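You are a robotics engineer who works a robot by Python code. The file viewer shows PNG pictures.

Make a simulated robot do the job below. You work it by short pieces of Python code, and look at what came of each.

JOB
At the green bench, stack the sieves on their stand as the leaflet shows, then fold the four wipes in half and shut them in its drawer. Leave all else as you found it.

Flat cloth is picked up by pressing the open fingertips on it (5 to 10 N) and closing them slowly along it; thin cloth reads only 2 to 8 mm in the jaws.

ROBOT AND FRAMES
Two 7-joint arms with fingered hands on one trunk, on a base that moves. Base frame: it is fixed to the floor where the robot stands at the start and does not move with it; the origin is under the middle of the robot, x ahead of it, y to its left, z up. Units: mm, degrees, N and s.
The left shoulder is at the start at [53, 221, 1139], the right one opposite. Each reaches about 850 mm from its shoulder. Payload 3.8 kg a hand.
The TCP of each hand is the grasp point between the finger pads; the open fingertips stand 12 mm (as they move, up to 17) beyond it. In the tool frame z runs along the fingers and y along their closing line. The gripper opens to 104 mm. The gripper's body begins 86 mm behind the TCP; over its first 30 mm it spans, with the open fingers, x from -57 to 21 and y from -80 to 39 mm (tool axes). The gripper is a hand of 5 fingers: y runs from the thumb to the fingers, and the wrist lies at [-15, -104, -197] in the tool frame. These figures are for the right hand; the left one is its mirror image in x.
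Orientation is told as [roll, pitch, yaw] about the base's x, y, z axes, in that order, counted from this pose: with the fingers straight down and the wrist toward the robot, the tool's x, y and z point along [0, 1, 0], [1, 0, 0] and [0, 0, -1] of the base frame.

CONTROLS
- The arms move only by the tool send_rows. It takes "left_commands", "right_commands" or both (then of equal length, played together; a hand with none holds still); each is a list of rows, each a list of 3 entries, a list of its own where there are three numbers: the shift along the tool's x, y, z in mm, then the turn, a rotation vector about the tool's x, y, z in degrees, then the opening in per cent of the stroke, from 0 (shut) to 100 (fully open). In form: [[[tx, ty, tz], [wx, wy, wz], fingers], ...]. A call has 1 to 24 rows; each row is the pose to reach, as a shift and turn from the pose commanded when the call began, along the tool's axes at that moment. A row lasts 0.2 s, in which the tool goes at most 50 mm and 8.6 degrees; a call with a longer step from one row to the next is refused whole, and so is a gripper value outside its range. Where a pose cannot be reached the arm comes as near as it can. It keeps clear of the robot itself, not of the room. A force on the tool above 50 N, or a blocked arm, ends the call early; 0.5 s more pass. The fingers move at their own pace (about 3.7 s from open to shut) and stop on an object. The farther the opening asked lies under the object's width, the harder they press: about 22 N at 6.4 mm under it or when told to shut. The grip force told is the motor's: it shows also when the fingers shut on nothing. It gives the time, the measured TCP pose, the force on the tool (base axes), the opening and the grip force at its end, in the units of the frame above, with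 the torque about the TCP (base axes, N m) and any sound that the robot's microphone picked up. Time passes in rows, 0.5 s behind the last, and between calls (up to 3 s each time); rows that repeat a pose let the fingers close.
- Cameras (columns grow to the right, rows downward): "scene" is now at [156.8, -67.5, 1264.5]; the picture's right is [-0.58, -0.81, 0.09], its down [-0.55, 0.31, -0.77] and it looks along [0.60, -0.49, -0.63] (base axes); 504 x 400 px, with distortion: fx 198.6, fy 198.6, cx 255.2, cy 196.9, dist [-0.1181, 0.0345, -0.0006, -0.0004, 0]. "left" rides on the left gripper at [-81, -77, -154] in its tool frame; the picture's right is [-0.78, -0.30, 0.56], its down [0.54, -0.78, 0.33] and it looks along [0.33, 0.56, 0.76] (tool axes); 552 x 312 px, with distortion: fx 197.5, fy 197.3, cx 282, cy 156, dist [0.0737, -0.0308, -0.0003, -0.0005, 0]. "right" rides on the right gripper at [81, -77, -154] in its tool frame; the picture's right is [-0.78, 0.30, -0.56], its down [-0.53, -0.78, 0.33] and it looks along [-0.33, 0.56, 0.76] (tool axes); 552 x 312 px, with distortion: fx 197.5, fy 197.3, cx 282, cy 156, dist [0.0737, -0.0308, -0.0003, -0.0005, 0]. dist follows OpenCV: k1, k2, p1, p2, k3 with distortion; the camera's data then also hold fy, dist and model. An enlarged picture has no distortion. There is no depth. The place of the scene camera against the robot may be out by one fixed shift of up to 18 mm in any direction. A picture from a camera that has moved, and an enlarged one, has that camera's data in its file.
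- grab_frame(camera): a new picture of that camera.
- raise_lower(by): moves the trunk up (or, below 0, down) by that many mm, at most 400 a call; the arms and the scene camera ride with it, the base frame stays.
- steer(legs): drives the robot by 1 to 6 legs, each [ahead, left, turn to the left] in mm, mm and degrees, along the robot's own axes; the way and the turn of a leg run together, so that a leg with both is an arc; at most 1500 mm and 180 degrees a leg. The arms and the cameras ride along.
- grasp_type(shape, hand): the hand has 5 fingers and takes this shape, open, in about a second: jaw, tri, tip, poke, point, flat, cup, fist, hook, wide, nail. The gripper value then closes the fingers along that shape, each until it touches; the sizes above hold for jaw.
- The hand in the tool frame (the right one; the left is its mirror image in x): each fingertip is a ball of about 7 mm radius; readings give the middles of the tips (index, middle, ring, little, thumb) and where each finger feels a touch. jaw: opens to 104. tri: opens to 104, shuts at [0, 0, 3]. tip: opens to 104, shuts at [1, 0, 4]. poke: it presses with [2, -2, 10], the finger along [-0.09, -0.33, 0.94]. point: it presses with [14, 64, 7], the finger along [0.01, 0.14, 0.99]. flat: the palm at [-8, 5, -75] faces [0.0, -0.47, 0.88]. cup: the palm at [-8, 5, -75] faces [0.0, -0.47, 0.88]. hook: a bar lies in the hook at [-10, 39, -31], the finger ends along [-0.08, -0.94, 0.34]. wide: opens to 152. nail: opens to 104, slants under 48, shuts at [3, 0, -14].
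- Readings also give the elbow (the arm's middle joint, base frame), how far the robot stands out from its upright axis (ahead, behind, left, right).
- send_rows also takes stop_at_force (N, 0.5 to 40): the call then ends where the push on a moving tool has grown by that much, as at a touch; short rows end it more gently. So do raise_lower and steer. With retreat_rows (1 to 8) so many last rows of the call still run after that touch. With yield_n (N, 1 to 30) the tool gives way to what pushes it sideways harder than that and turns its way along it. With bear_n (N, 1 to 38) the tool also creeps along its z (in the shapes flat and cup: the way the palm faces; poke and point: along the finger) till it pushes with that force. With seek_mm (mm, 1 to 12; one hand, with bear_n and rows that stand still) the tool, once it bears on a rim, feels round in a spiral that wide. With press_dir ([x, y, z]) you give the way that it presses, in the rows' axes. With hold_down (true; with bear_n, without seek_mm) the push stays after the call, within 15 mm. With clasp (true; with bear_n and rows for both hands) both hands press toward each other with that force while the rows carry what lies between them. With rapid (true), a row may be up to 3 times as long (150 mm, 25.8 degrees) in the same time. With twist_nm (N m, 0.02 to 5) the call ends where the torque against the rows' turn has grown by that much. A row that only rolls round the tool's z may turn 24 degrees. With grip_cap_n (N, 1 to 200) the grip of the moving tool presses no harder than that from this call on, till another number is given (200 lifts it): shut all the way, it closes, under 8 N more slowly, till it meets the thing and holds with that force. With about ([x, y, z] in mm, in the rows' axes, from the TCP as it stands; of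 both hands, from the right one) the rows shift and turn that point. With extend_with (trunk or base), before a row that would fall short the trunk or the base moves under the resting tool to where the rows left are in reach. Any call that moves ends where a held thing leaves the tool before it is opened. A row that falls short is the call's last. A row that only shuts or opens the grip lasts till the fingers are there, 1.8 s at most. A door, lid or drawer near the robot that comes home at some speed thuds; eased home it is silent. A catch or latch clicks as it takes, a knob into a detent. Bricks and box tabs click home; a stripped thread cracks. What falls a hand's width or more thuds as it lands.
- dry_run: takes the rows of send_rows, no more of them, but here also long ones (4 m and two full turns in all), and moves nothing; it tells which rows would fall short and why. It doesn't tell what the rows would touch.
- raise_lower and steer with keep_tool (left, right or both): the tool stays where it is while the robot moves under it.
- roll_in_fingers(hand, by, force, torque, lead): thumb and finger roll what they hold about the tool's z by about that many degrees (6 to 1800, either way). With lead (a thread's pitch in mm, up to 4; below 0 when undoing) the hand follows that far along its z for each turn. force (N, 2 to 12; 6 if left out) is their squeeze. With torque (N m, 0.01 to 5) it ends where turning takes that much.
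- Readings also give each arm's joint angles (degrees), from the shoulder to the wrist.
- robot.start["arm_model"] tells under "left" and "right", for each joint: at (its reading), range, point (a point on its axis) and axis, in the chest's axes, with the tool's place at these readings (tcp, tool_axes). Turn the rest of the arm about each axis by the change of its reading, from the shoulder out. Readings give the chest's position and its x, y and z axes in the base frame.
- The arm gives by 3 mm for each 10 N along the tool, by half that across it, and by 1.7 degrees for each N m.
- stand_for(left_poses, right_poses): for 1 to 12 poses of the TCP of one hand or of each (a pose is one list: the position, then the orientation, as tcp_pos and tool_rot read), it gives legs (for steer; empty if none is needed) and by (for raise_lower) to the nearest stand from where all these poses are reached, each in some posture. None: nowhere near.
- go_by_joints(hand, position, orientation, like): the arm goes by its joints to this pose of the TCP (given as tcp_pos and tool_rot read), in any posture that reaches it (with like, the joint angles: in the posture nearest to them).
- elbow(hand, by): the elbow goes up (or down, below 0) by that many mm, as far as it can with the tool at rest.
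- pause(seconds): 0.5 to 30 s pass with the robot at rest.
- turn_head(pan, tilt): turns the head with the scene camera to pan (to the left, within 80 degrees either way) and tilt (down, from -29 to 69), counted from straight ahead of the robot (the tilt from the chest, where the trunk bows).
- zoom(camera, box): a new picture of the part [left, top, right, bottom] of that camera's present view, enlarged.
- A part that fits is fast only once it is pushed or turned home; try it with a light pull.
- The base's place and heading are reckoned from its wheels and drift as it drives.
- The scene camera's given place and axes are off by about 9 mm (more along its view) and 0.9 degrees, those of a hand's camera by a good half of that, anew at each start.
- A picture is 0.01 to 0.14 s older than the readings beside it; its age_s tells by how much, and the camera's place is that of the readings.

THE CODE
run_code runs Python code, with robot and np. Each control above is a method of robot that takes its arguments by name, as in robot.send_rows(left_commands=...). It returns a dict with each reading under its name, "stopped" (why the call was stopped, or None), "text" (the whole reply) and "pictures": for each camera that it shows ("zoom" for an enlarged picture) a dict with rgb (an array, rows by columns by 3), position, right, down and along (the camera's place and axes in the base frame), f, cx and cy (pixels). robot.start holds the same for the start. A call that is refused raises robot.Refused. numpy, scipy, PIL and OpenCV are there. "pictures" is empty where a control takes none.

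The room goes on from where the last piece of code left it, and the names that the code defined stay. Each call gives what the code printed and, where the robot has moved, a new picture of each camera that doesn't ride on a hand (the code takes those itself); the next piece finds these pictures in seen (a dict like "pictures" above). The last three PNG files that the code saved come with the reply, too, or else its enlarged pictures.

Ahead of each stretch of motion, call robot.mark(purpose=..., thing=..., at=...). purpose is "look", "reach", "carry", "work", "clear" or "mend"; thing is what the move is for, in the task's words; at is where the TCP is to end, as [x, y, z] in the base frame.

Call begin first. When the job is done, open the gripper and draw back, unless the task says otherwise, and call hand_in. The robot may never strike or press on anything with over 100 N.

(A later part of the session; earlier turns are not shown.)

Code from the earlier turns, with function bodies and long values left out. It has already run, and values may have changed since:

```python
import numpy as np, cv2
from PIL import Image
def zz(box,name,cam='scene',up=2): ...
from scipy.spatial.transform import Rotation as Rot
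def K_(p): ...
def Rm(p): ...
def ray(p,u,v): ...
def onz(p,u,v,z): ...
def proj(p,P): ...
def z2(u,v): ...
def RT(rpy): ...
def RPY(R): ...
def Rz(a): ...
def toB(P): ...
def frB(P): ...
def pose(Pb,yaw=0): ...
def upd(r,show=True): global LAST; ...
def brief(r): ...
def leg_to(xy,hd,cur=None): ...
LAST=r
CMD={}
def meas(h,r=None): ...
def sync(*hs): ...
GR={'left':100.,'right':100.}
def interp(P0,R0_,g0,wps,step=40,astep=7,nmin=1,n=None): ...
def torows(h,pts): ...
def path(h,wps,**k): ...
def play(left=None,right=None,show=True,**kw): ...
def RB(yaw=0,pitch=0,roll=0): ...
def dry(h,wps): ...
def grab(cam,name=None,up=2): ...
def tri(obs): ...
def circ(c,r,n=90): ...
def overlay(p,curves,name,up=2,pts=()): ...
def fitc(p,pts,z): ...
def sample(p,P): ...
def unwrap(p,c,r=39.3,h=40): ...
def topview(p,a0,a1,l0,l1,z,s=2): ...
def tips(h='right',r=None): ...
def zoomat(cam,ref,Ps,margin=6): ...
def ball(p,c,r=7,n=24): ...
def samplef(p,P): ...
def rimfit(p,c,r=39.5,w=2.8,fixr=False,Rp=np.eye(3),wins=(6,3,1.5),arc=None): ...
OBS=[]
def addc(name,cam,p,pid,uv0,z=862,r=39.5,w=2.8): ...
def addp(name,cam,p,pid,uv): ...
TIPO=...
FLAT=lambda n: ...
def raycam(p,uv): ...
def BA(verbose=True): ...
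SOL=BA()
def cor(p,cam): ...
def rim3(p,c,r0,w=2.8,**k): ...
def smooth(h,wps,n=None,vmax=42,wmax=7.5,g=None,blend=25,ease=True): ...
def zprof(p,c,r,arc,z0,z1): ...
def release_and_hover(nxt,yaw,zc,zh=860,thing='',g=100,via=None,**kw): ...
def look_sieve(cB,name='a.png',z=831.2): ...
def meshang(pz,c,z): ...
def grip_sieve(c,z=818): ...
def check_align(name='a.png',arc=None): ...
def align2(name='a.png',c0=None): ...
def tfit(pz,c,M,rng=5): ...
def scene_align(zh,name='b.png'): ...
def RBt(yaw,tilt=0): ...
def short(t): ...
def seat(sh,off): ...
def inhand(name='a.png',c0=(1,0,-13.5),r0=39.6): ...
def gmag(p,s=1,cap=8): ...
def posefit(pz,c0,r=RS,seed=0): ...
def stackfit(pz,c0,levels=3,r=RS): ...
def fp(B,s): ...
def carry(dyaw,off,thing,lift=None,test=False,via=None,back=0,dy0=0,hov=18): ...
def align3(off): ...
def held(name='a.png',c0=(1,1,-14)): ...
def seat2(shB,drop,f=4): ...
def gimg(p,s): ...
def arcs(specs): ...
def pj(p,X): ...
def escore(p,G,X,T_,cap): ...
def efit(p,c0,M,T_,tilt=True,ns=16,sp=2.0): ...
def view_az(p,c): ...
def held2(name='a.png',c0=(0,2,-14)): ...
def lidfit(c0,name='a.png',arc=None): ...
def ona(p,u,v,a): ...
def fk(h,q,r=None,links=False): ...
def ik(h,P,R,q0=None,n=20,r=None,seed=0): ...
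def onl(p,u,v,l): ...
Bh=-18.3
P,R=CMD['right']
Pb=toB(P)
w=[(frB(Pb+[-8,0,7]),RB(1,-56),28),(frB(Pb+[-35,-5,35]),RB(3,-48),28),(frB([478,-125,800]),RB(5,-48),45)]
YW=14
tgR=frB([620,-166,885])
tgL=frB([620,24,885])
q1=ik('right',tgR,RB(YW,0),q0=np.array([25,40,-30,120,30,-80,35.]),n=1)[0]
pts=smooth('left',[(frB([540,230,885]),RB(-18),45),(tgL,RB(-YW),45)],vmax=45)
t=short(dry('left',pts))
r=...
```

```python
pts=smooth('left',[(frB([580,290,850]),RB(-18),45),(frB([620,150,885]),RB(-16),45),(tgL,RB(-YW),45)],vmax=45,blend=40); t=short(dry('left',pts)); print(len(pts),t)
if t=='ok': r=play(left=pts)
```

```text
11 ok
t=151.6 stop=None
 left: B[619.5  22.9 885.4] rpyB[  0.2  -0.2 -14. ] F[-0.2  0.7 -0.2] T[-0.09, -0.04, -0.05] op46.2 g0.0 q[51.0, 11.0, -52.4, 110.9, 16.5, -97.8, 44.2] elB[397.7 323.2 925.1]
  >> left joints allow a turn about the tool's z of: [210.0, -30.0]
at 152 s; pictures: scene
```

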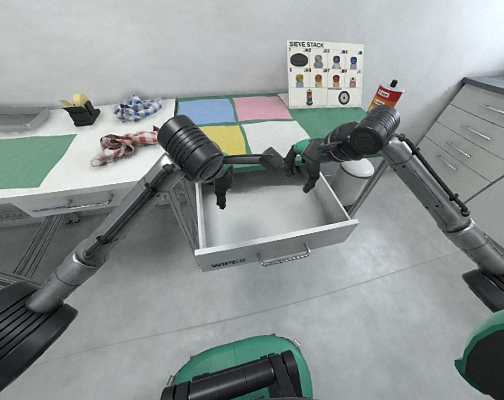

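```python
def dry2(wl,wr):
    f=lambda h,w:torows(h,[(np.array(x[0],float),x[1],x[2]) for x in w])
    t=robot.dry_run(left_commands=f('left',wl),right_commands=f('right',wr))['text']
    return ' '.join(l for l in t.split('\n') if 'fingertips' not in l)[:330]
b0=toB([*LAST['robot x, y, heading'][:2],0])
for a0 in (270,290,310):
  for lc_ in (-229,39):
    d=np.array([a0,-95,0])-b0
    seq=[(946,lc_,860),(946,lc_,803),(880,lc_,925),(745,-120,900),(745,-120,775),(680,-120,740),(605,-120,672),(605,-120,800)]
    print(a0,lc_,dry2([(frB(np.array([a,l+95,z])-d),RB(-YW),45) for a,l,z in seq],[(frB(np.array([a,l-95,z])-d),RB(YW),45) for a,l,z in seq]))
```

```text
270 -229 right hand would fall short: row 8 (row 8: joint 4 at its end (1 is at the shoulder); short by 33.0 mm and 0.0 degrees; the last pose is in reach with the trunk moved by 50.0 mm; with extend_with the robot looks for a place from which the rows are in reach)
270 39 right hand would fall short: row 8 (row 8: joint 4 at its end (1 is at the shoulder); short by 33.0 mm and 0.0 degrees; the last pose is in reach with the trunk moved by 50.0 mm; with extend_with the robot looks for a place from which the rows are in reach)
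290 -229 left hand would fall short: row 8 (row 8: joint 4 at its end (1 is at the shoulder); short by 17.0 mm and 0.0 degrees; the last pose is in reach with the trunk moved by 50.0 mm; with extend_with the robot looks for a place from which the rows are in reach) right hand would fall short: row 8 (row 8: joint 4 at its end (1 is at th
290 39 left hand would fall short: row 8 (row 8: joint 4 at its end (1 is at the shoulder); short by 17.0 mm and 0.0 degrees; the last pose is in reach with the trunk moved by 50.0 mm; with extend_with the robot looks for a place from which the rows are in reach) right hand would fall short: row 8 (row 8: joint 4 at its end (1 is at th
310 -229 left hand would fall short: row 8 (row 8: joint 4 at its end (1 is at the shoulder); short by 36.0 mm and 0.0 degrees; the last pose is in reach with the trunk moved by 50.0 mm; with extend_with the robot looks for a place from which the rows are in reach) right hand would fall short: row 8 (row 8: joint 4 at its end (1 is at th
310 39 left hand would fall short: row 8 (row 8: joint 4 at its end (1 is at the shoulder); short by 36.0 mm and 0.0 degrees; the last pose is in reach with the trunk moved by 50.0 mm; with extend_with the robot looks for a place from which the rows are in reach) right hand would fall short: row 8 (row 8: joint 4 at its end (1 is at th
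at 152 s; pictures: scene
```

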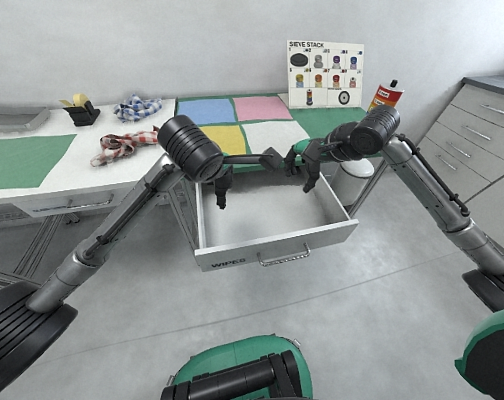

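```python
lg=leg_to(frB([285,-100,0]),Bh); print(lg)
robot.mark(purpose='reach',thing='white wipe',at=frB([946,-324,805]).tolist())
r=robot.steer(legs=[lg]); upd(r,False); print(r['stopped'],r['robot x, y, heading'],toB([*r['robot x, y, heading'][:2],0]))
r=robot.turn_head(pan=0,tilt=42); upd(r,False); sync()
print(toB(r['left_tcp_pos']),toB(r['right_tcp_pos']))
hl=cor(grab('left','a.png'),'left'); hr=cor(grab('right','b.png'),'right')
```

```text
[142.03260223514232, -165.0131519798406, -1.4000000000000021]
None [235.3, -184.0, -18.9] [ 281.2 -100.8    0. ]
[ 759.3 -154.   885.8] [ 755.1 -343.1  884.5]
at 155 s; pictures: scene, a.png, b.png
```

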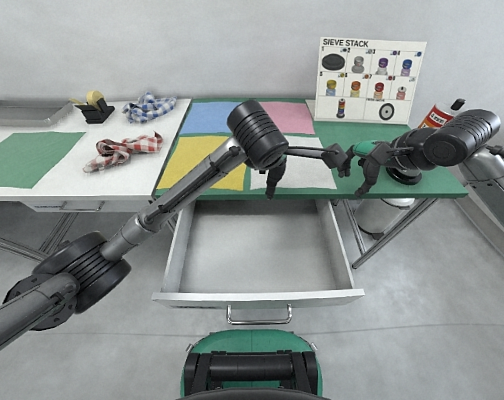

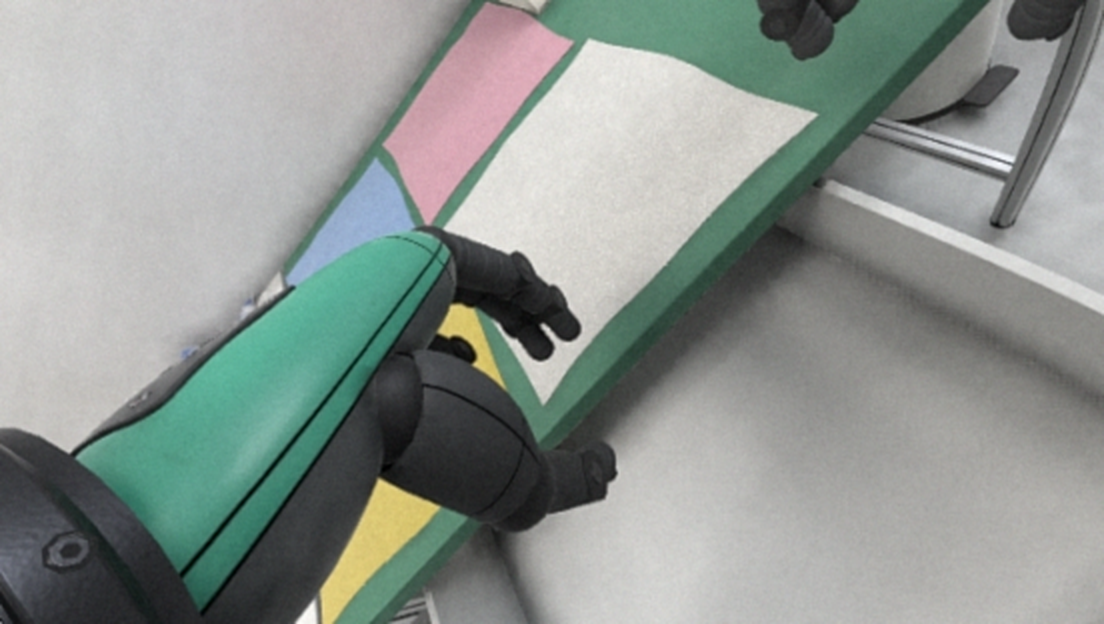

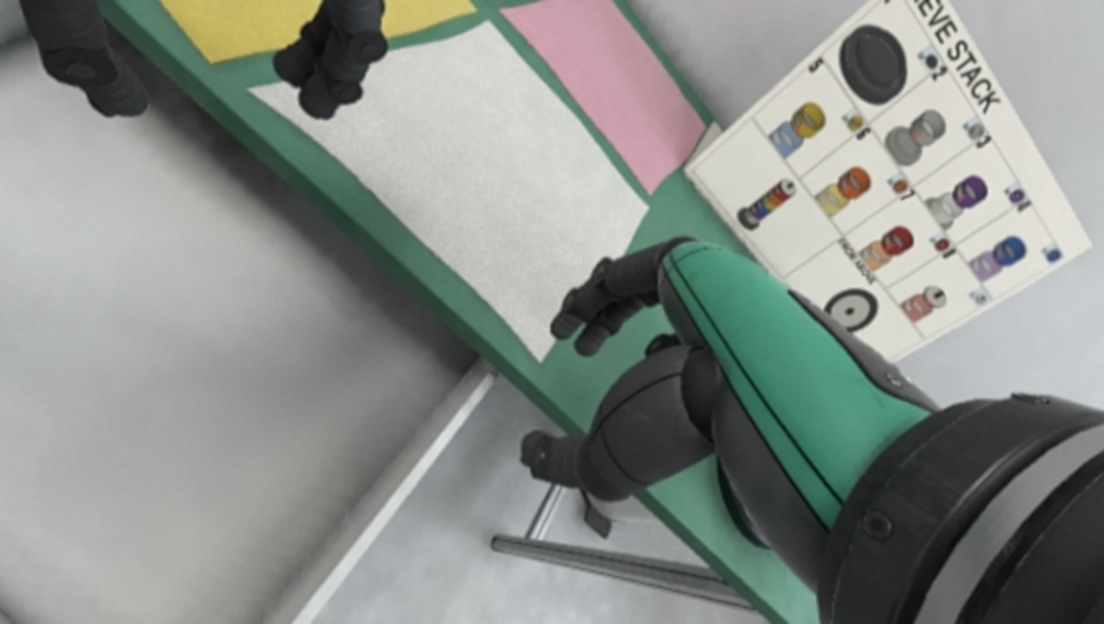

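```python
S6=cor(seen['scene'],'scene'); HT=792
hl0=grab('left')
TL=tips('left'); TR=tips('right')
lz0=zoomat('left',hl0,TL[[0,1,4]],15); overlay(lz0,[ball(lz0,c) for c in TL[[0,1,4]]],'a.png')
for nm,p,pts in (('left raw',hl0,{'wFL':(543,404),'wFR':(818,113),'wBR':(588,39)}),('left cor',hl,{'wFL':(543,404),'wFR':(818,113),'wBR':(588,39)}),('right',hr,{'wFL':(248,88),'wFR':(541,362),'wBR':(648,209),'wBL':(490,20)})):
    print(nm,{k:toB(onz(p,*z2(*v),HT))[:2] for k,v in pts.items()})
sw=cor(zz([145,90,375,230],'b.png'),'scene')
def gridtop(p,a0,a1,l0,l1,z,s=2,step=50,name=None,pts=()):
    im=topview(p,a0,a1,l0,l1,z,s).copy()
    for a in range(int(np.ceil(a0/step))*step,a1,step):
        y=int((a1-a)*s); im[y:y+1,::4]=(255,0,255); cv2.putText(im,str(a),(0,y-2),0,0.4,(255,255,255))
    for l in range(int(np.ceil(l0/step))*step,l1,step):
        x=int((l1-l)*s); im[::4,x:x+1]=(255,0,255); cv2.putText(im,str(l),(x+2,12),0,0.4,(255,255,255))
    for a,l in pts: cv2.drawMarker(im,(int((l1-l)*s),int((a1-a)*s)),(255,0,0),cv2.MARKER_CROSS,10,1)
    if name: Image.fromarray(im).save(name)
    return im
gridtop(hr,770,1110,-400,-60,HT,2.5,name='c.png');
```

```text
left raw {'wFL': array([821.9, -96.5]), 'wFR': array([ 825.3, -368.4]), 'wBR': array([1103.8, -367.5])}
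left cor {'wFL': array([824.9, -96.9]), 'wFR': array([ 825.3, -359.3]), 'wBR': array([1092.6, -359.9])}
right {'wFL': array([ 815.6, -105.4]), 'wFR': array([ 814. , -355.7]), 'wBR': array([1058.8, -358.9]), 'wBL': array([1064., -113.])}
at 155 s; pictures: a.png, b.png, c.png
```

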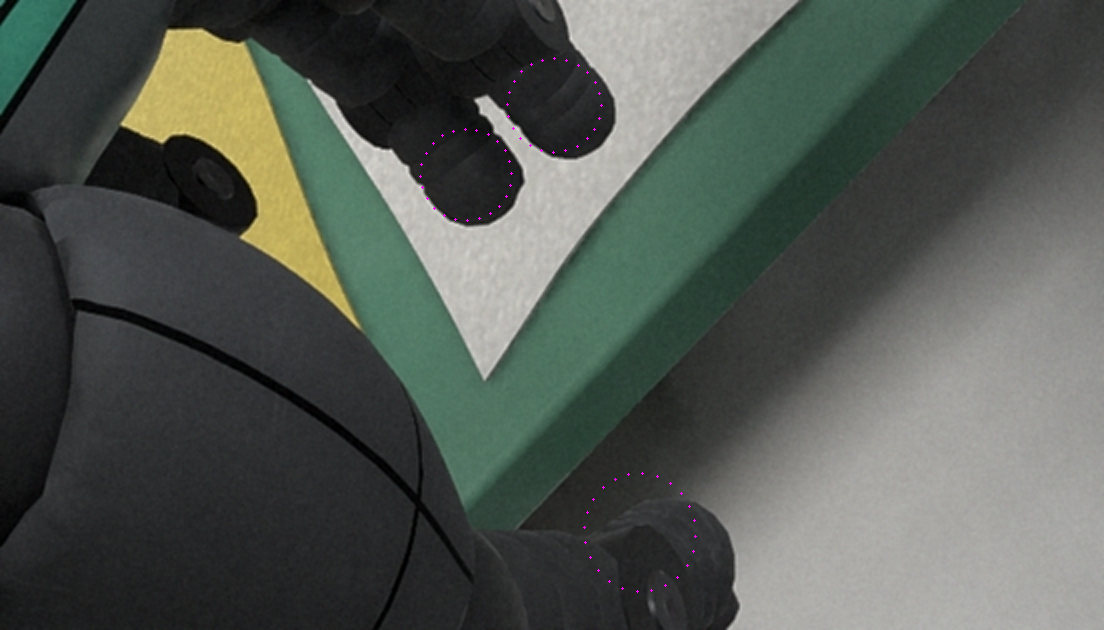

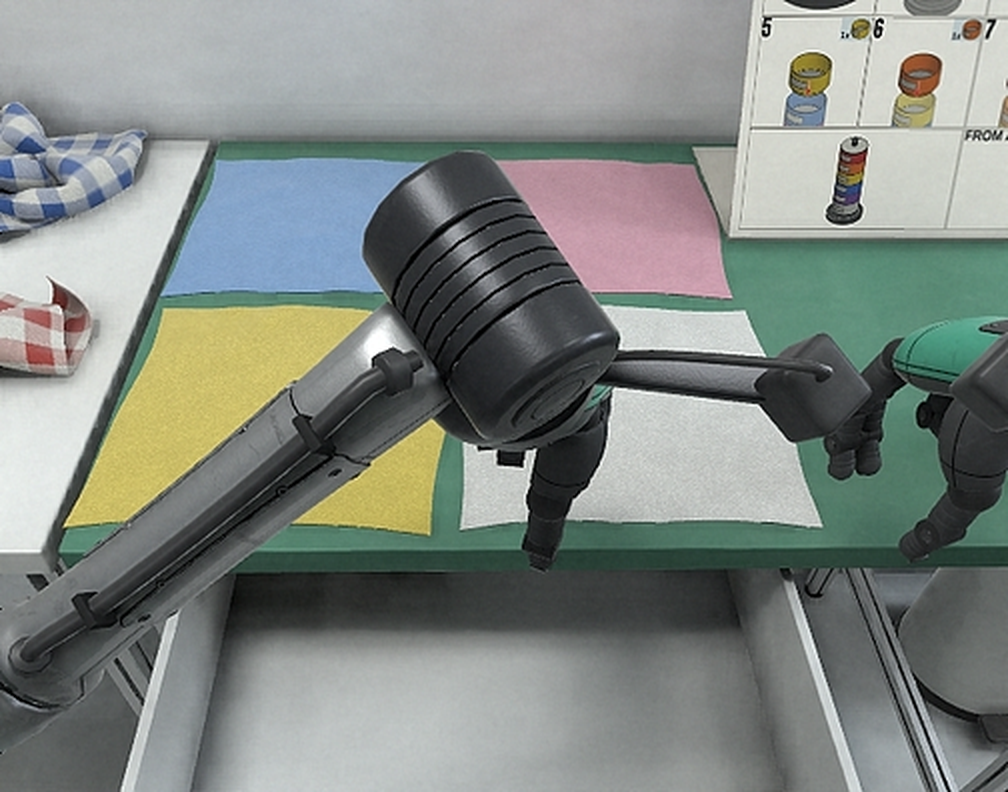

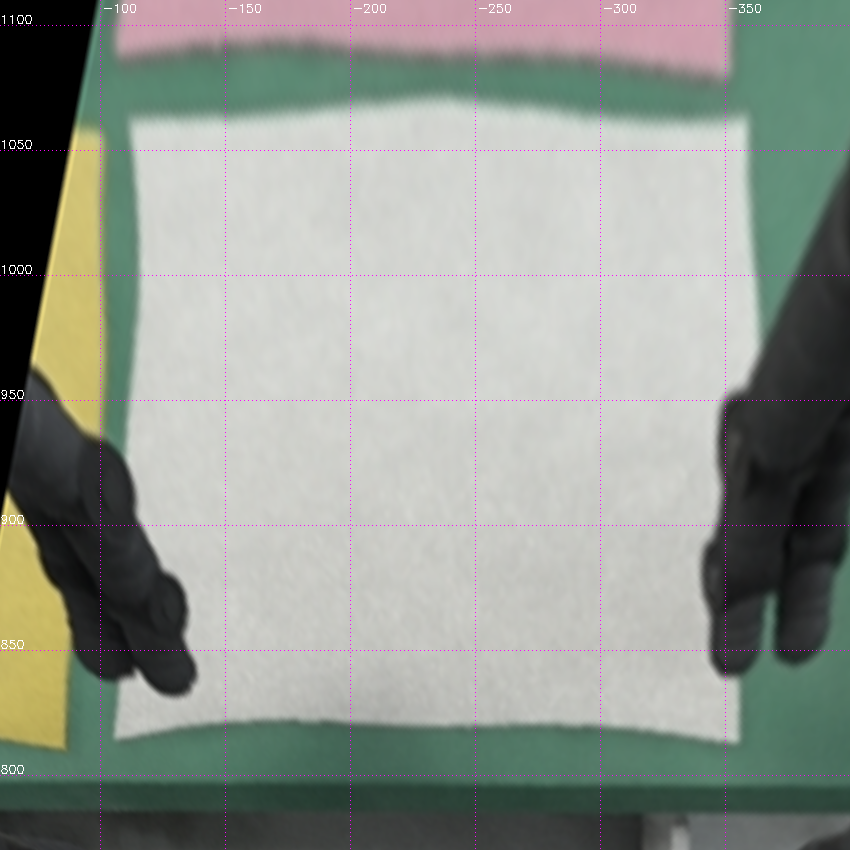

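```python
R6=LAST
lA=zz([230,0,552,215],'a.png',cam='left')
rA=zz([10,0,340,200],'b.png',cam='right')
lB=zz([240,130,340,280],'c.png',cam='left')
sw0=dict(sw); sw0.update({k:seen['scene'][k] for k in ('position','right','down','along')})
print('L tips in rA',(proj(cor(rA,'right'),TL[[0,1,4]])*2+.5).round(0).tolist())
print('R tips in lA',(proj(lA,TR[[0,1,4]])*2+.5).round(0).tolist())
print('L tips in lB',(proj(lB,TL[[0,1,4]])*2+.5).round(0).tolist())
print('tips in sw',(proj(sw,np.vstack([TL[[4]],TR[[0,1,4]]]))*2+.5).round(0).tolist()); print(LAST['left_fingertips'])
```

```text
L tips in rA [[517.0, 136.0], [476.0, 83.0], [206.0, 114.0]]
R tips in lA [[577.0, 125.0], [613.0, 73.0], [865.0, 103.0]]
L tips in lB [[518.0, 142.0], [463.0, 185.0], [571.0, 405.0]]
tips in sw [[541.0, 541.0], [844.0, 472.0], [873.0, 468.0], [918.0, 548.0]]
[[-9.1, 31.6, 3.7], [9.2, 30.4, 4.2], [24.4, -6.6, -55.1], [35.3, -8.5, -61.0], [-0.4, -30.5, 2.4]]
at 155 s; pictures: a.png, b.png, c.png
```

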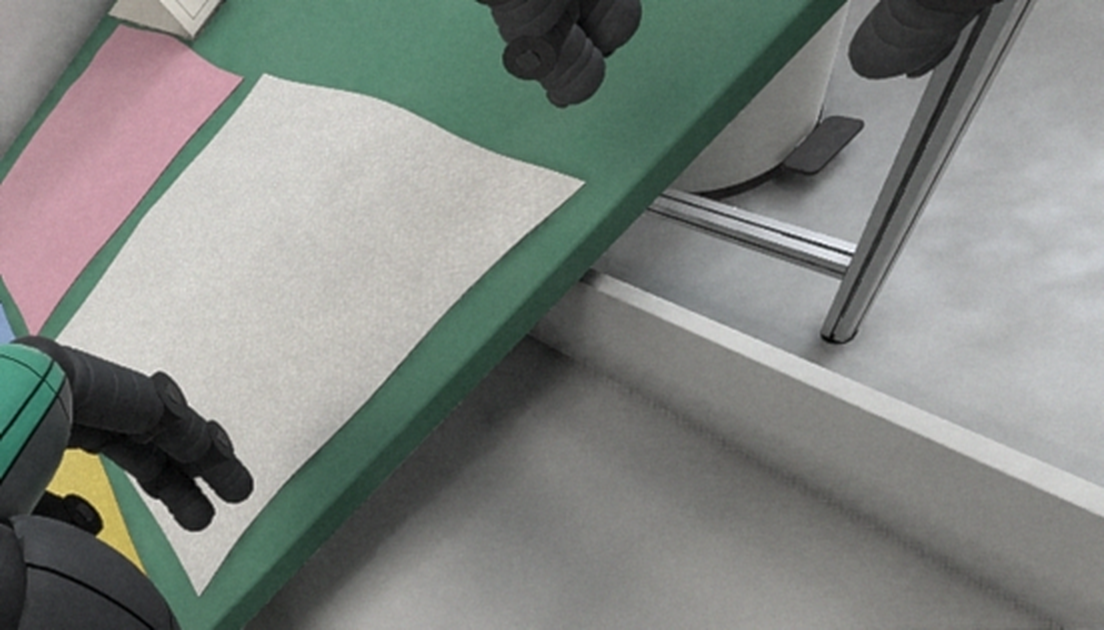

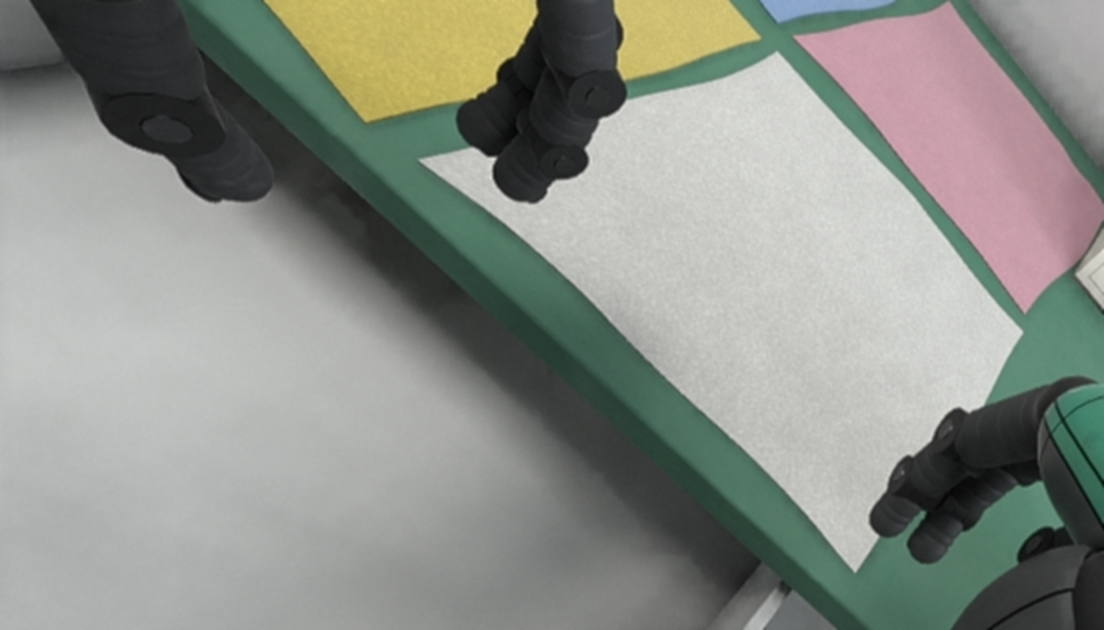

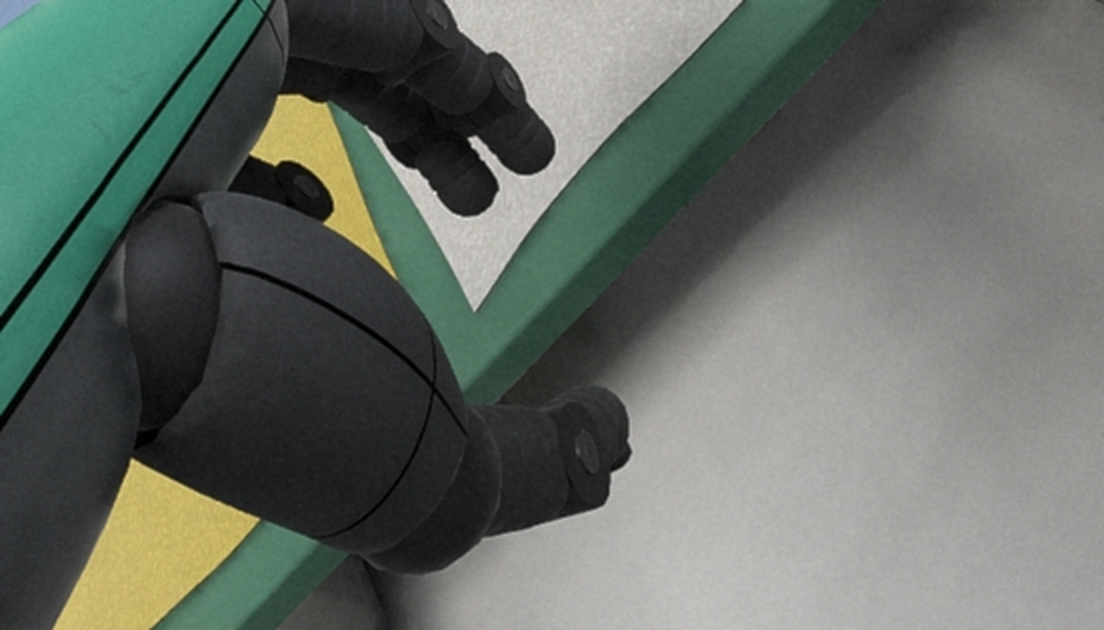

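```python
def rawof(p,ref): q=dict(p); q.update({k:ref[k] for k in ('position','right','down','along')}); return q
OBS_OLD=list(OBS); TIPO_OLD=list(TIPO)
OBS=[o for o in OBS if o[4]!='l1']; TIPO=[t for t in TIPO if t[3]!='l1']
for n,uv in {'wFL':(461,529),'wFR':(823,527),'wBR':(746,311),'pFR':(732,298),'yFR':(431,534),'yFL':(65,527),'yBL':(161,308),'bFL':(162,297),'bBL':(215,159),'pBR':(694,165)}.items(): addp(n+'6','scene',sw0,'s6',uv)
for n,uv in {'wFL':(419,160),'wFR':(856,572),'wBR':(1023,332),'wBL':(778,52),'pFR':(1026,314),'pFL':(794,37),'yFR':(367,122),'yBR':(761,40),'bFR':(778,22),'pBL':(950,2)}.items(): addp(n+'6','right',rA,'r6',uv)
for n,uv in {'wFR':(585,182),'wBR':(265,74),'pFR':(243,78),'pFL':(31,337),'pBR':(119,26)}.items(): addp(n+'6','left',lA,'l6',uv)
addp('wFL6','left',lB,'l6',(475,312))
TIPO+=[('right',rA,'r6','l6',TL[0],z2(521,173)),('right',rA,'r6','l6',TL[1],z2(486,123)),('right',rA,'r6','l6',TL[4],z2(232,166)),
 ('right',rA,'r6','r6',TR[0],z2(890,516)),('right',rA,'r6','r6',TR[1],z2(929,541)),
 ('left',lA,'l6','r6',TR[0],z2(574,73)),('left',lA,'l6','r6',TR[1],z2(610,20)),('left',lA,'l6','r6',TR[4],z2(888,42)),
 ('left',lB,'l6','l6',TL[0],z2(525,145)),('left',lB,'l6','l6',TL[1],z2(467,186)),('left',lB,'l6','l6',TL[4],z2(592,422)),
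 ('scene',sw0,'s6','l6',TL[4],z2(541,548)),('scene',sw0,'s6','r6',TR[0],z2(841,466)),('scene',sw0,'s6','r6',TR[1],z2(869,462)),('scene',sw0,'s6','r6',TR[4],z2(916,543))]
FLAT=lambda n: n[0] in 'wpyb' and n[1] in 'FB' or n in('corner',)
SOL_OLD=SOL
SOL2=BA(verbose=False)
for n in ('scene','right','left','r6','l6','h2'): print(n,np.degrees(SOL2[n][:3]).round(2).tolist(),SOL2[n][3:])
print('H',SOL2['H'])
for n in SOL2:
    if n.endswith('6') and len(SOL2[n])==3: print(n,toB(SOL2[n]))
for h,pid,p in (('right','r6',rA),('left','l6',lA)):
    e=SOL2[pid]; o=np.array(p['position']); P=meas(h,R6)[0]; print(h,'true-told',toB(o+Rot.from_rotvec(e[:3]).as_matrix()@(P-o)+e[3:]-P))
```

```text
scene [-0.07, 0.85, -0.04] [ 6.3 12.3 13.3]
right [0.38, 0.14, -0.06] [-0.3  1.4 -4.7]
left [-0.02, 0.06, 0.64] [-1.3  0.5  9.8]
r6 [-0.06, -0.29, 0.22] [0.8 0.3 1. ]
l6 [0.02, 0.22, -0.19] [-1.1 -1.7 -8.4]
h2 [0.08, -0.52, 0.08] [ 0.2 -0.2  1.1]
H [792.9]
wFL6 [ 814.7 -103.7  793.2]
wFR6 [ 815.4 -355.3  793. ]
wBR6 [1068.2 -357.6  793. ]
pFR6 [1088.6 -350.6  792.8]
yFR6 [811.2 -83.9 792.9]
yFL6 [818.7 165.6 792.9]
yBL6 [1073.2  158.4  792.9]
bFL6 [1089.9  161.4  792.9]
bBL6 [1350.1  162.9  792.9]
pBR6 [1339.3 -360.2  792.9]
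wBL6 [1067.1 -107.4  792.9]
pFL6 [1097.  -100.6  793. ]
yBR6 [1061.2  -96.7  792.9]
bFR6 [1091.5  -88.4  792.9]
pBL6 [1347.9 -113.1  792.9]
right true-told [1.7 1.  1.4]
left true-told [-0.9 -2.4 -8.8]
at 155 s; pictures: none, as the robot has not moved
```

```python
SOL=SOL2
DL=np.array([0.9,2.4,8.8]); DR=np.array([-1.7,-1.0,-1.4])   # told = true + D (B frame)
def LP(a,l,z): return frB(np.array([a,l,z])+DL)
def RP(a,l,z): return frB(np.array([a,l,z])+DR)
def both(wl,wr,**k):
    n=max(len(smooth('left',wl,**k)),len(smooth('right',wr,**k)))
    return smooth('left',wl,n=n,**k),smooth('right',wr,n=n,**k)
def ok2(pl,pr):
    st=max(1,int(np.ceil(len(pl)/24))); t=dry2(pl[::-1][::st][::-1],pr[::-1][::st][::-1]); 
    if not t.startswith('every'): print(t)
    return t.startswith('every')
ZT=803.5
pl,pr=both([(LP(944.5,-143,ZT+45),RB(-YW),45),(LP(944.5,-143,ZT+9),None)],[(RP(943.5,-332,ZT+45),RB(YW),45),(RP(943.5,-332,ZT+9),None)])
if ok2(pl,pr): r=play(left=pl,right=pr)
hl=cor(grab('left','a.png'),'left'); hr=cor(grab('right','b.png'),'right')
sw=cor(zz([200,90,380,210],'c.png'),'scene')
```

```text
t=156.7 stop=None
 left: B[ 946.  -141.2  821.1] rpyB[  0.1   0.2 -13.9] F[-0.1  0.7  0.5] T[-0.09, 0.0, -0.06] op46.2 g0.1 q[65.6, 1.2, -50.2, 59.8, 23.2, -67.7, 30.1] elB[592.9 102.3 984.1]
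 right: B[ 941.7 -333.3  810.6] rpyB[ 0.   0.2 13.7] F[ 0.3 -0.2  0.1] T[0.04, 0.03, 0.03] op44.4 g0.0 q[51.1, 28.1, -28.5, 75.6, 38.2, -67.4, 3.3] elB[ 529.4 -447.4  950.9]
  >> left joints allow a turn about the tool's z of: [60.0, -50.0] | right joints allow a turn about the tool's z of: [110.0, -60.0]
at 157 s; pictures: scene, a.png, b.png, c.png
```

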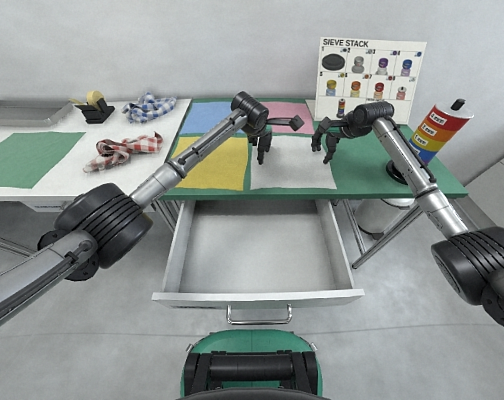

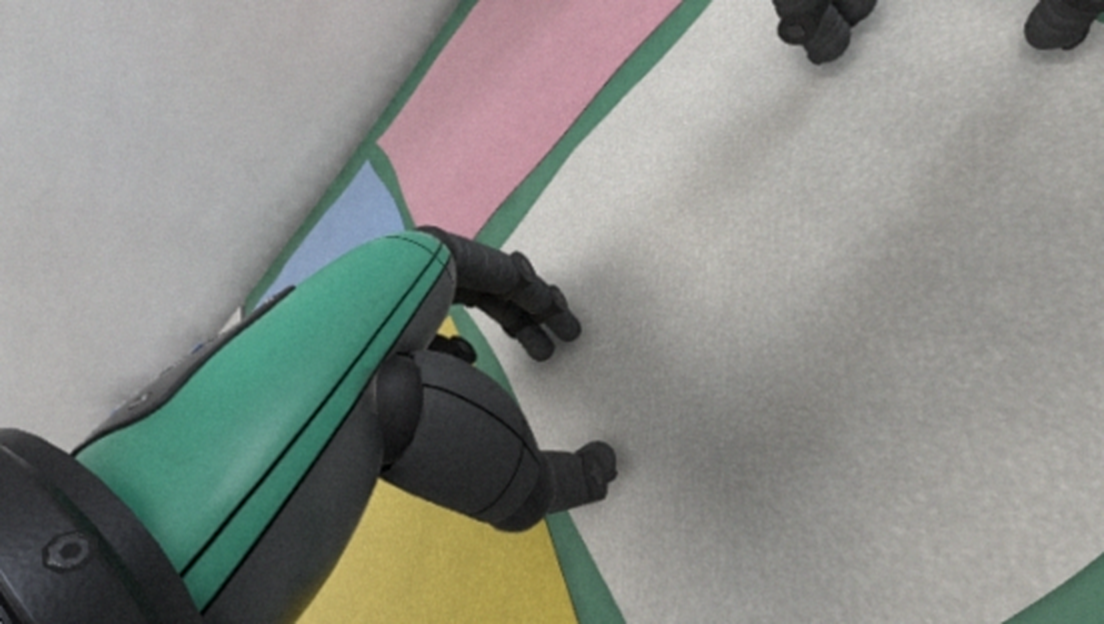

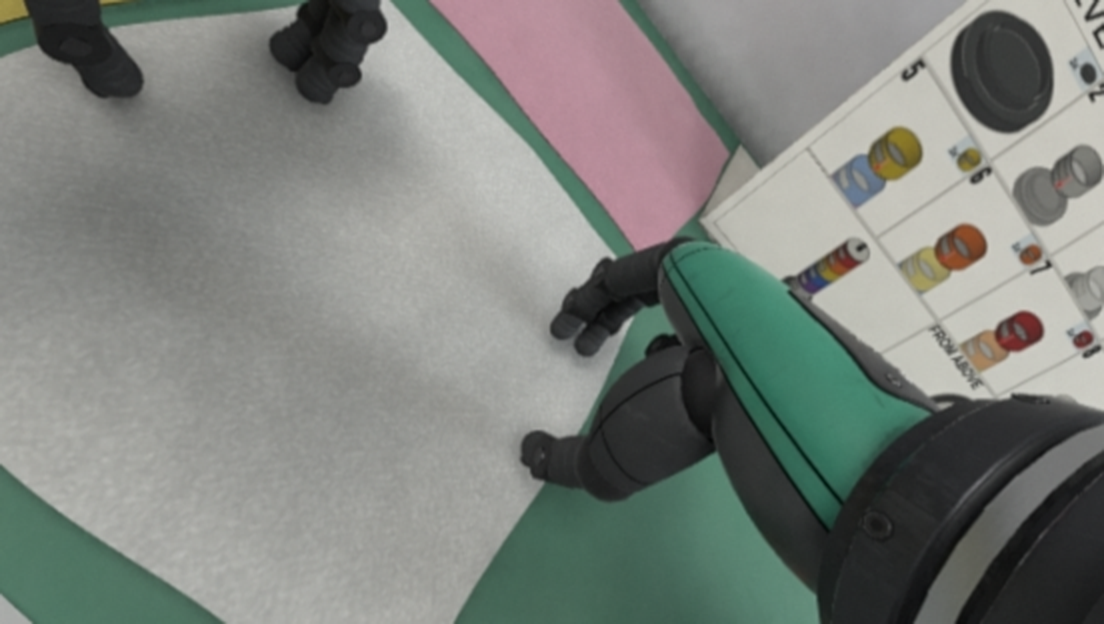

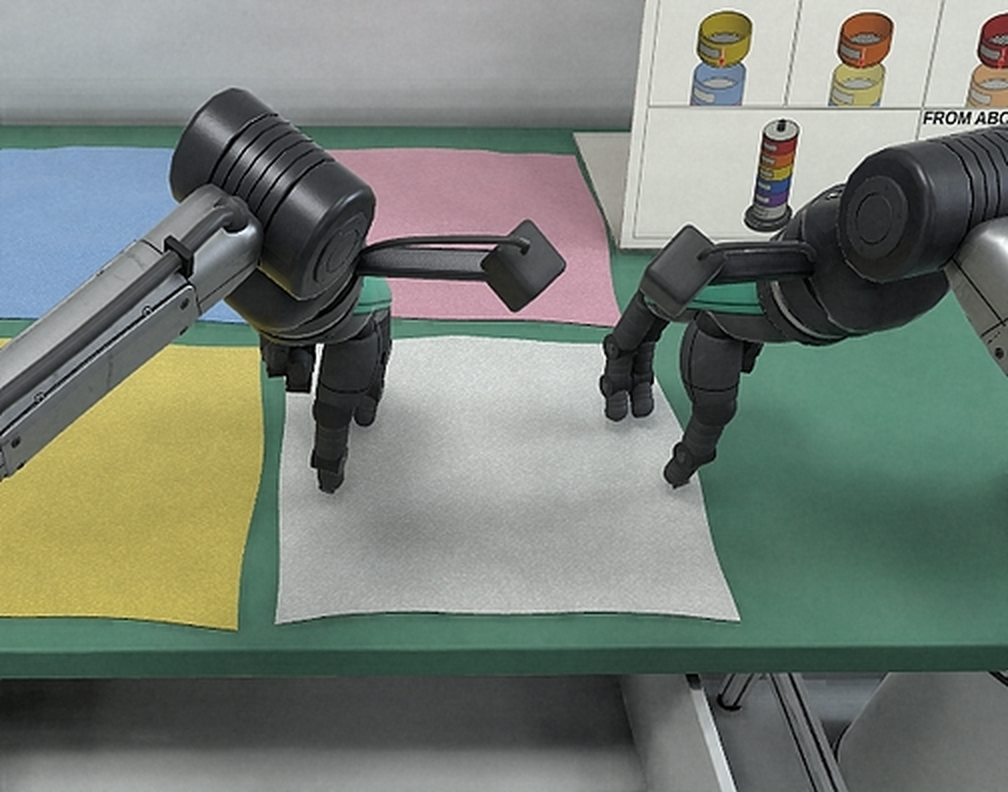

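```python
robot.mark(purpose='work',thing='pinch up the white wipe along its middle',at=RP(943.5,-332,803).tolist())
r=play(left=[(*CMD['left'],45)]*6,right=[(*CMD['right'],45)]*6,bear_n=7)
print(r['left_fingertips'],r['right_fingertips'])
```

```text
t=158.4 stop=None
 left: B[ 945.4 -141.   814.7] rpyB[  0.1  -0.2 -13.9] F[-0.1  2.   6.5] T[-0.08, -0.12, -0.03] op46.5 g0.1 q[65.0, 1.1, -50.3, 59.2, 22.6, -66.5, 30.3] elB[591.  101.7 980.9]
 right: B[ 941.6 -332.6  802.7] rpyB[-0.1  0.2 13.7] F[ 0.3 -0.3  7.2] T[-0.01, 0.26, 0.03] op46.5 g0.0 q[50.8, 27.7, -28.7, 74.5, 37.9, -66.2, 3.0] elB[ 528.6 -445.5  949. ]
  >> left_mean force: [0.47, 1.26, 3.75] | right_mean force: [0.18, -0.42, 3.5] | left joints allow a turn about the tool's z of: [50.0, -50.0] | right joints allow a turn about the tool's z of: [100.0, -60.0]
[[-8.8, 30.0, 4.0], [9.2, 30.4, 4.2], [24.4, -6.6, -55.1], [35.3, -8.5, -61.0], [0.6, -32.5, 3.6]] [[9.2, 30.7, 4.1], [-8.8, 29.9, 3.5], [-25.1, -7.6, -56.5], [-36.4, -8.1, -61.5], [0.0, -31.0, 3.4]]
at 158 s; pictures: scene
```

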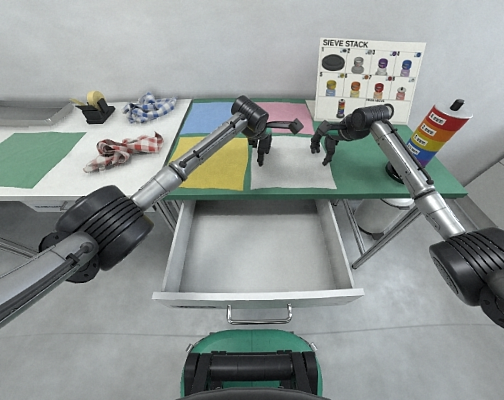

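```python
def rx(d): return Rot.from_euler('x',d,degrees=True).as_matrix()
def rel(left=None,right=None,**kw):
    d={}
    if left is not None: d['left_commands']=left
    if right is not None: d['right_commands']=right
    r=robot.send_rows(**d,**kw); upd(r,False)
    print(f"t={r['time_s']} stop={r['stopped']}")
    for h,rows in (('left',left),('right',right)):
        if rows is None: continue
        GR[h]=rows[-1][2]; sync(h)
        print(f" {h}: B{toB(r[h+'_tcp_pos'])} rpyB{RPY(Rz(Bh).T@RT(r[h+'_tool_rot']))} F{toB(r[h+'_force'])} T{np.round(Rz(Bh).T@np.array(r[h+'_torque']),2).tolist()} op{r[h+'_opening']} g{r[h+'_gripper_force']} touch {r.get(h+'_touch')}")
    return r
r=rel([[[0,0,0],[-0.5,0,0],45]]*3,[[[0,0,0],[1.3,0,0],45]]*3,bear_n=8)
```

```text
t=159.4 stop=None
 left: B[ 944.9 -141.1  814.7] rpyB[  0.1  -0.5 -13.9] F[-0.1  1.5  8.7] T[-0.03, 0.17, -0.03] op47.2 g0.0 touch None
 right: B[ 941.8 -332.7  802.3] rpyB[ 0.1  0.9 14.2] F[ 0.7 -0.5  7.2] T[-0.03, 0.09, 0.02] op47.2 g0.0 touch None
at 159 s; pictures: scene
```

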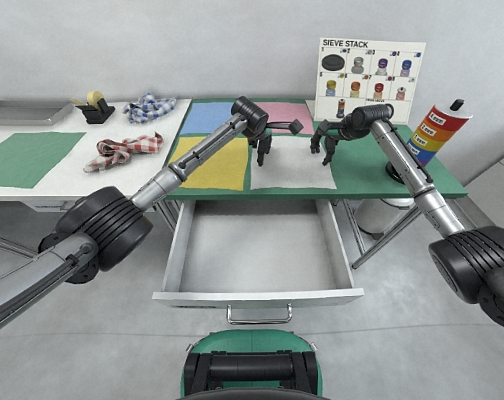

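```python
G=[45,41,37,33,29,25,21,17,13,9,5,0,0,0]
r=rel([[[0,0,0],[0.25,0,0],g] for g in G],[[[0,0,0],[0.15,0,0],g] for g in G],bear_n=8,grip_cap_n=200)
print(r['left_fingertips'],r['right_fingertips'])
hl=cor(grab('left','a.png'),'left'); hr=cor(grab('right','b.png'),'right')
sw=cor(zz([220,100,360,200],'c.png'),'scene')
```

```text
t=160.9 stop=stopped in row 3 (left hand): the held thing left the tool; the commanded pose is now the measured one
 left: B[ 947.5 -142.4  814.8] rpyB[ -0.2  -0.8 -13.9] F[0.2 0.7 2.1] T[-0.11, -0.01, -0.06] op36.0 g0.0 touch None
 right: B[ 944.3 -332.1  803. ] rpyB[ 0.3  0.8 14.1] F[0.4 0.  2.2] T[0.02, -0.0, 0.01] op33.2 g0.1 touch None
[[-9.7, 28.2, 4.7], [8.1, 26.3, 4.7], [24.2, -6.7, -56.3], [36.7, -8.2, -61.5], [0.5, -25.6, 3.2]] [[8.9, 28.1, 3.5], [-8.9, 25.0, 4.0], [-23.8, -7.2, -58.5], [-36.2, -9.2, -62.0], [0.9, -23.3, 3.0]]
at 161 s; pictures: scene, a.png, b.png, c.png
```

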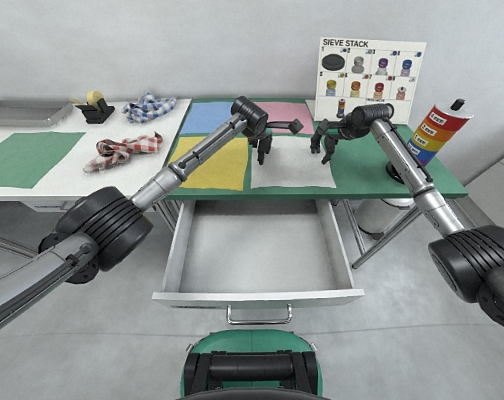

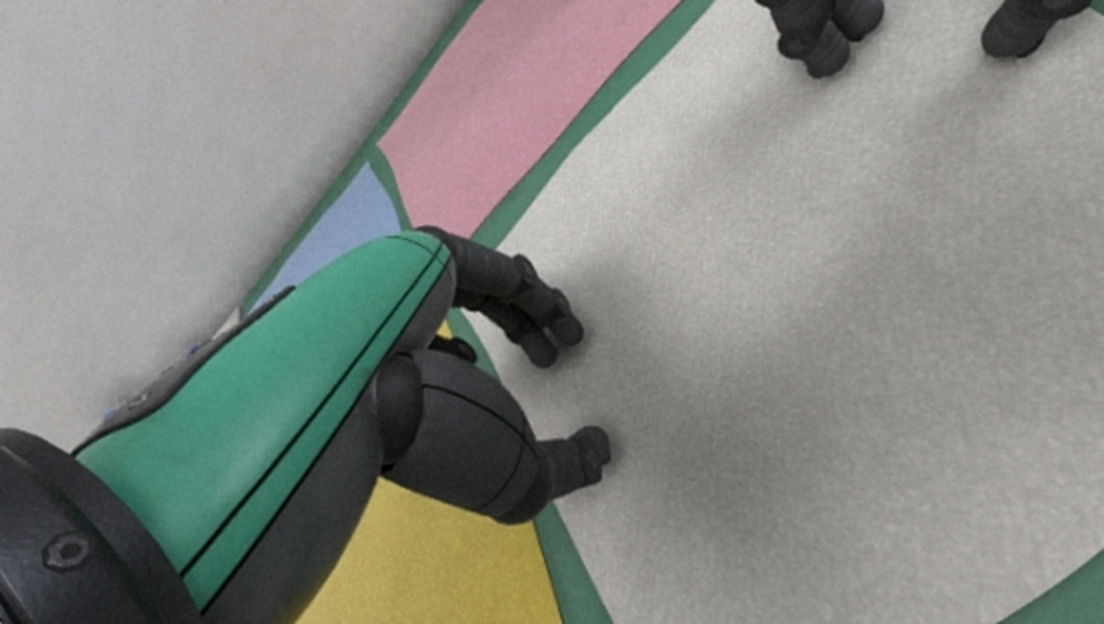

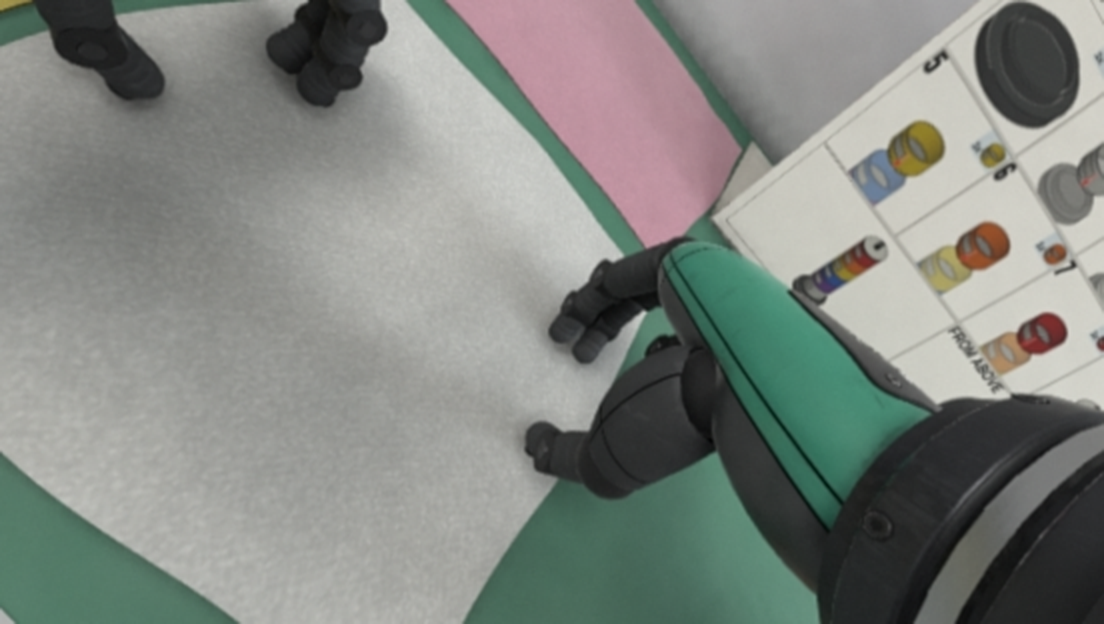

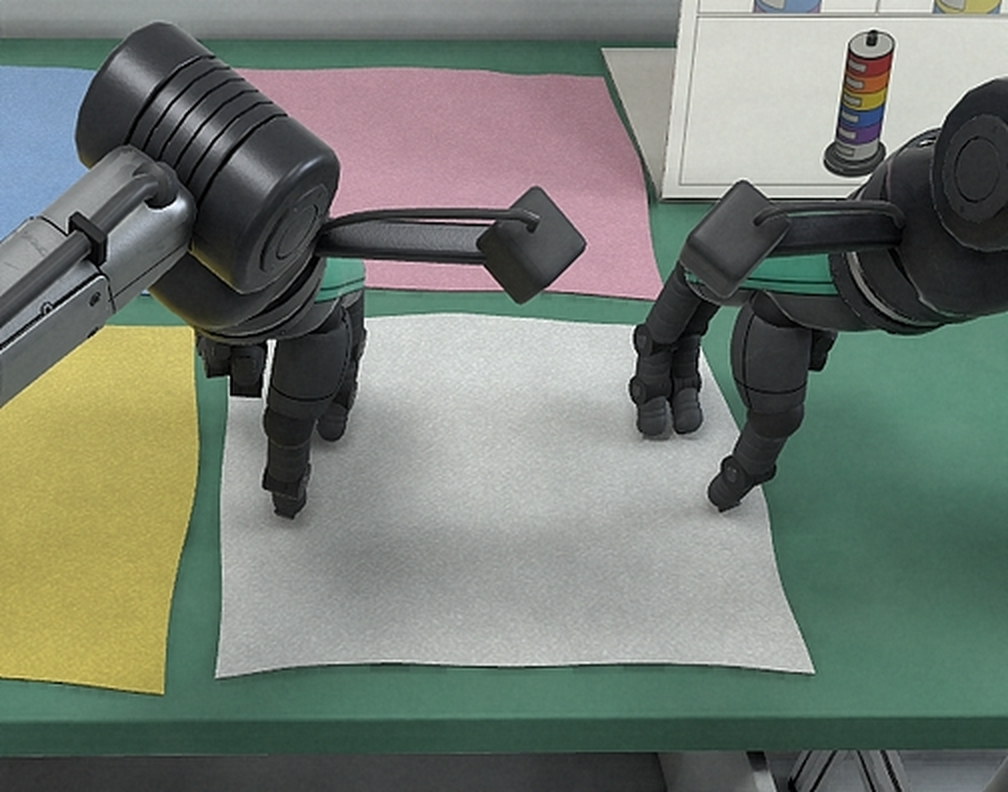

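```python
rows=[[[0,0,0],[0,0,0],35]]*3+[[[0,0,0],[0,0,0],0]]*4
r=rel(rows,rows,bear_n=8)
print(r['left_fingertips'],r['right_fingertips'])
hl=cor(grab('left','a.png'),'left'); hr=cor(grab('right','b.png'),'right')
sw=cor(zz([220,100,360,200],'c.png'),'scene')
```

```text
t=162.4 stop=stopped in row 1 (left hand): the held thing left the tool; the commanded pose is now the measured one
 left: B[ 948.8 -143.7  815.1] rpyB[ -0.4  -1.2 -14. ] F[ 2.6 -0.3  3.9] T[-0.1, 0.05, -0.06] op35.3 g0.0 touch None
 right: B[ 945.6 -331.4  801.9] rpyB[ 0.4  0.1 14.1] F[1.4 0.2 3.2] T[0.06, -0.05, 0.0] op23.4 g5.6 touch None
[[-8.9, 28.5, 5.2], [8.1, 26.3, 4.7], [24.6, -6.8, -54.4], [36.7, -8.2, -61.5], [0.5, -25.6, 3.2]] [[8.7, 21.2, 3.9], [-9.2, 15.7, 2.9], [-25.0, -6.8, -63.3], [-35.8, -6.8, -69.1], [0.3, -13.8, 2.1]]
at 163 s; pictures: scene, a.png, b.png, c.png
```

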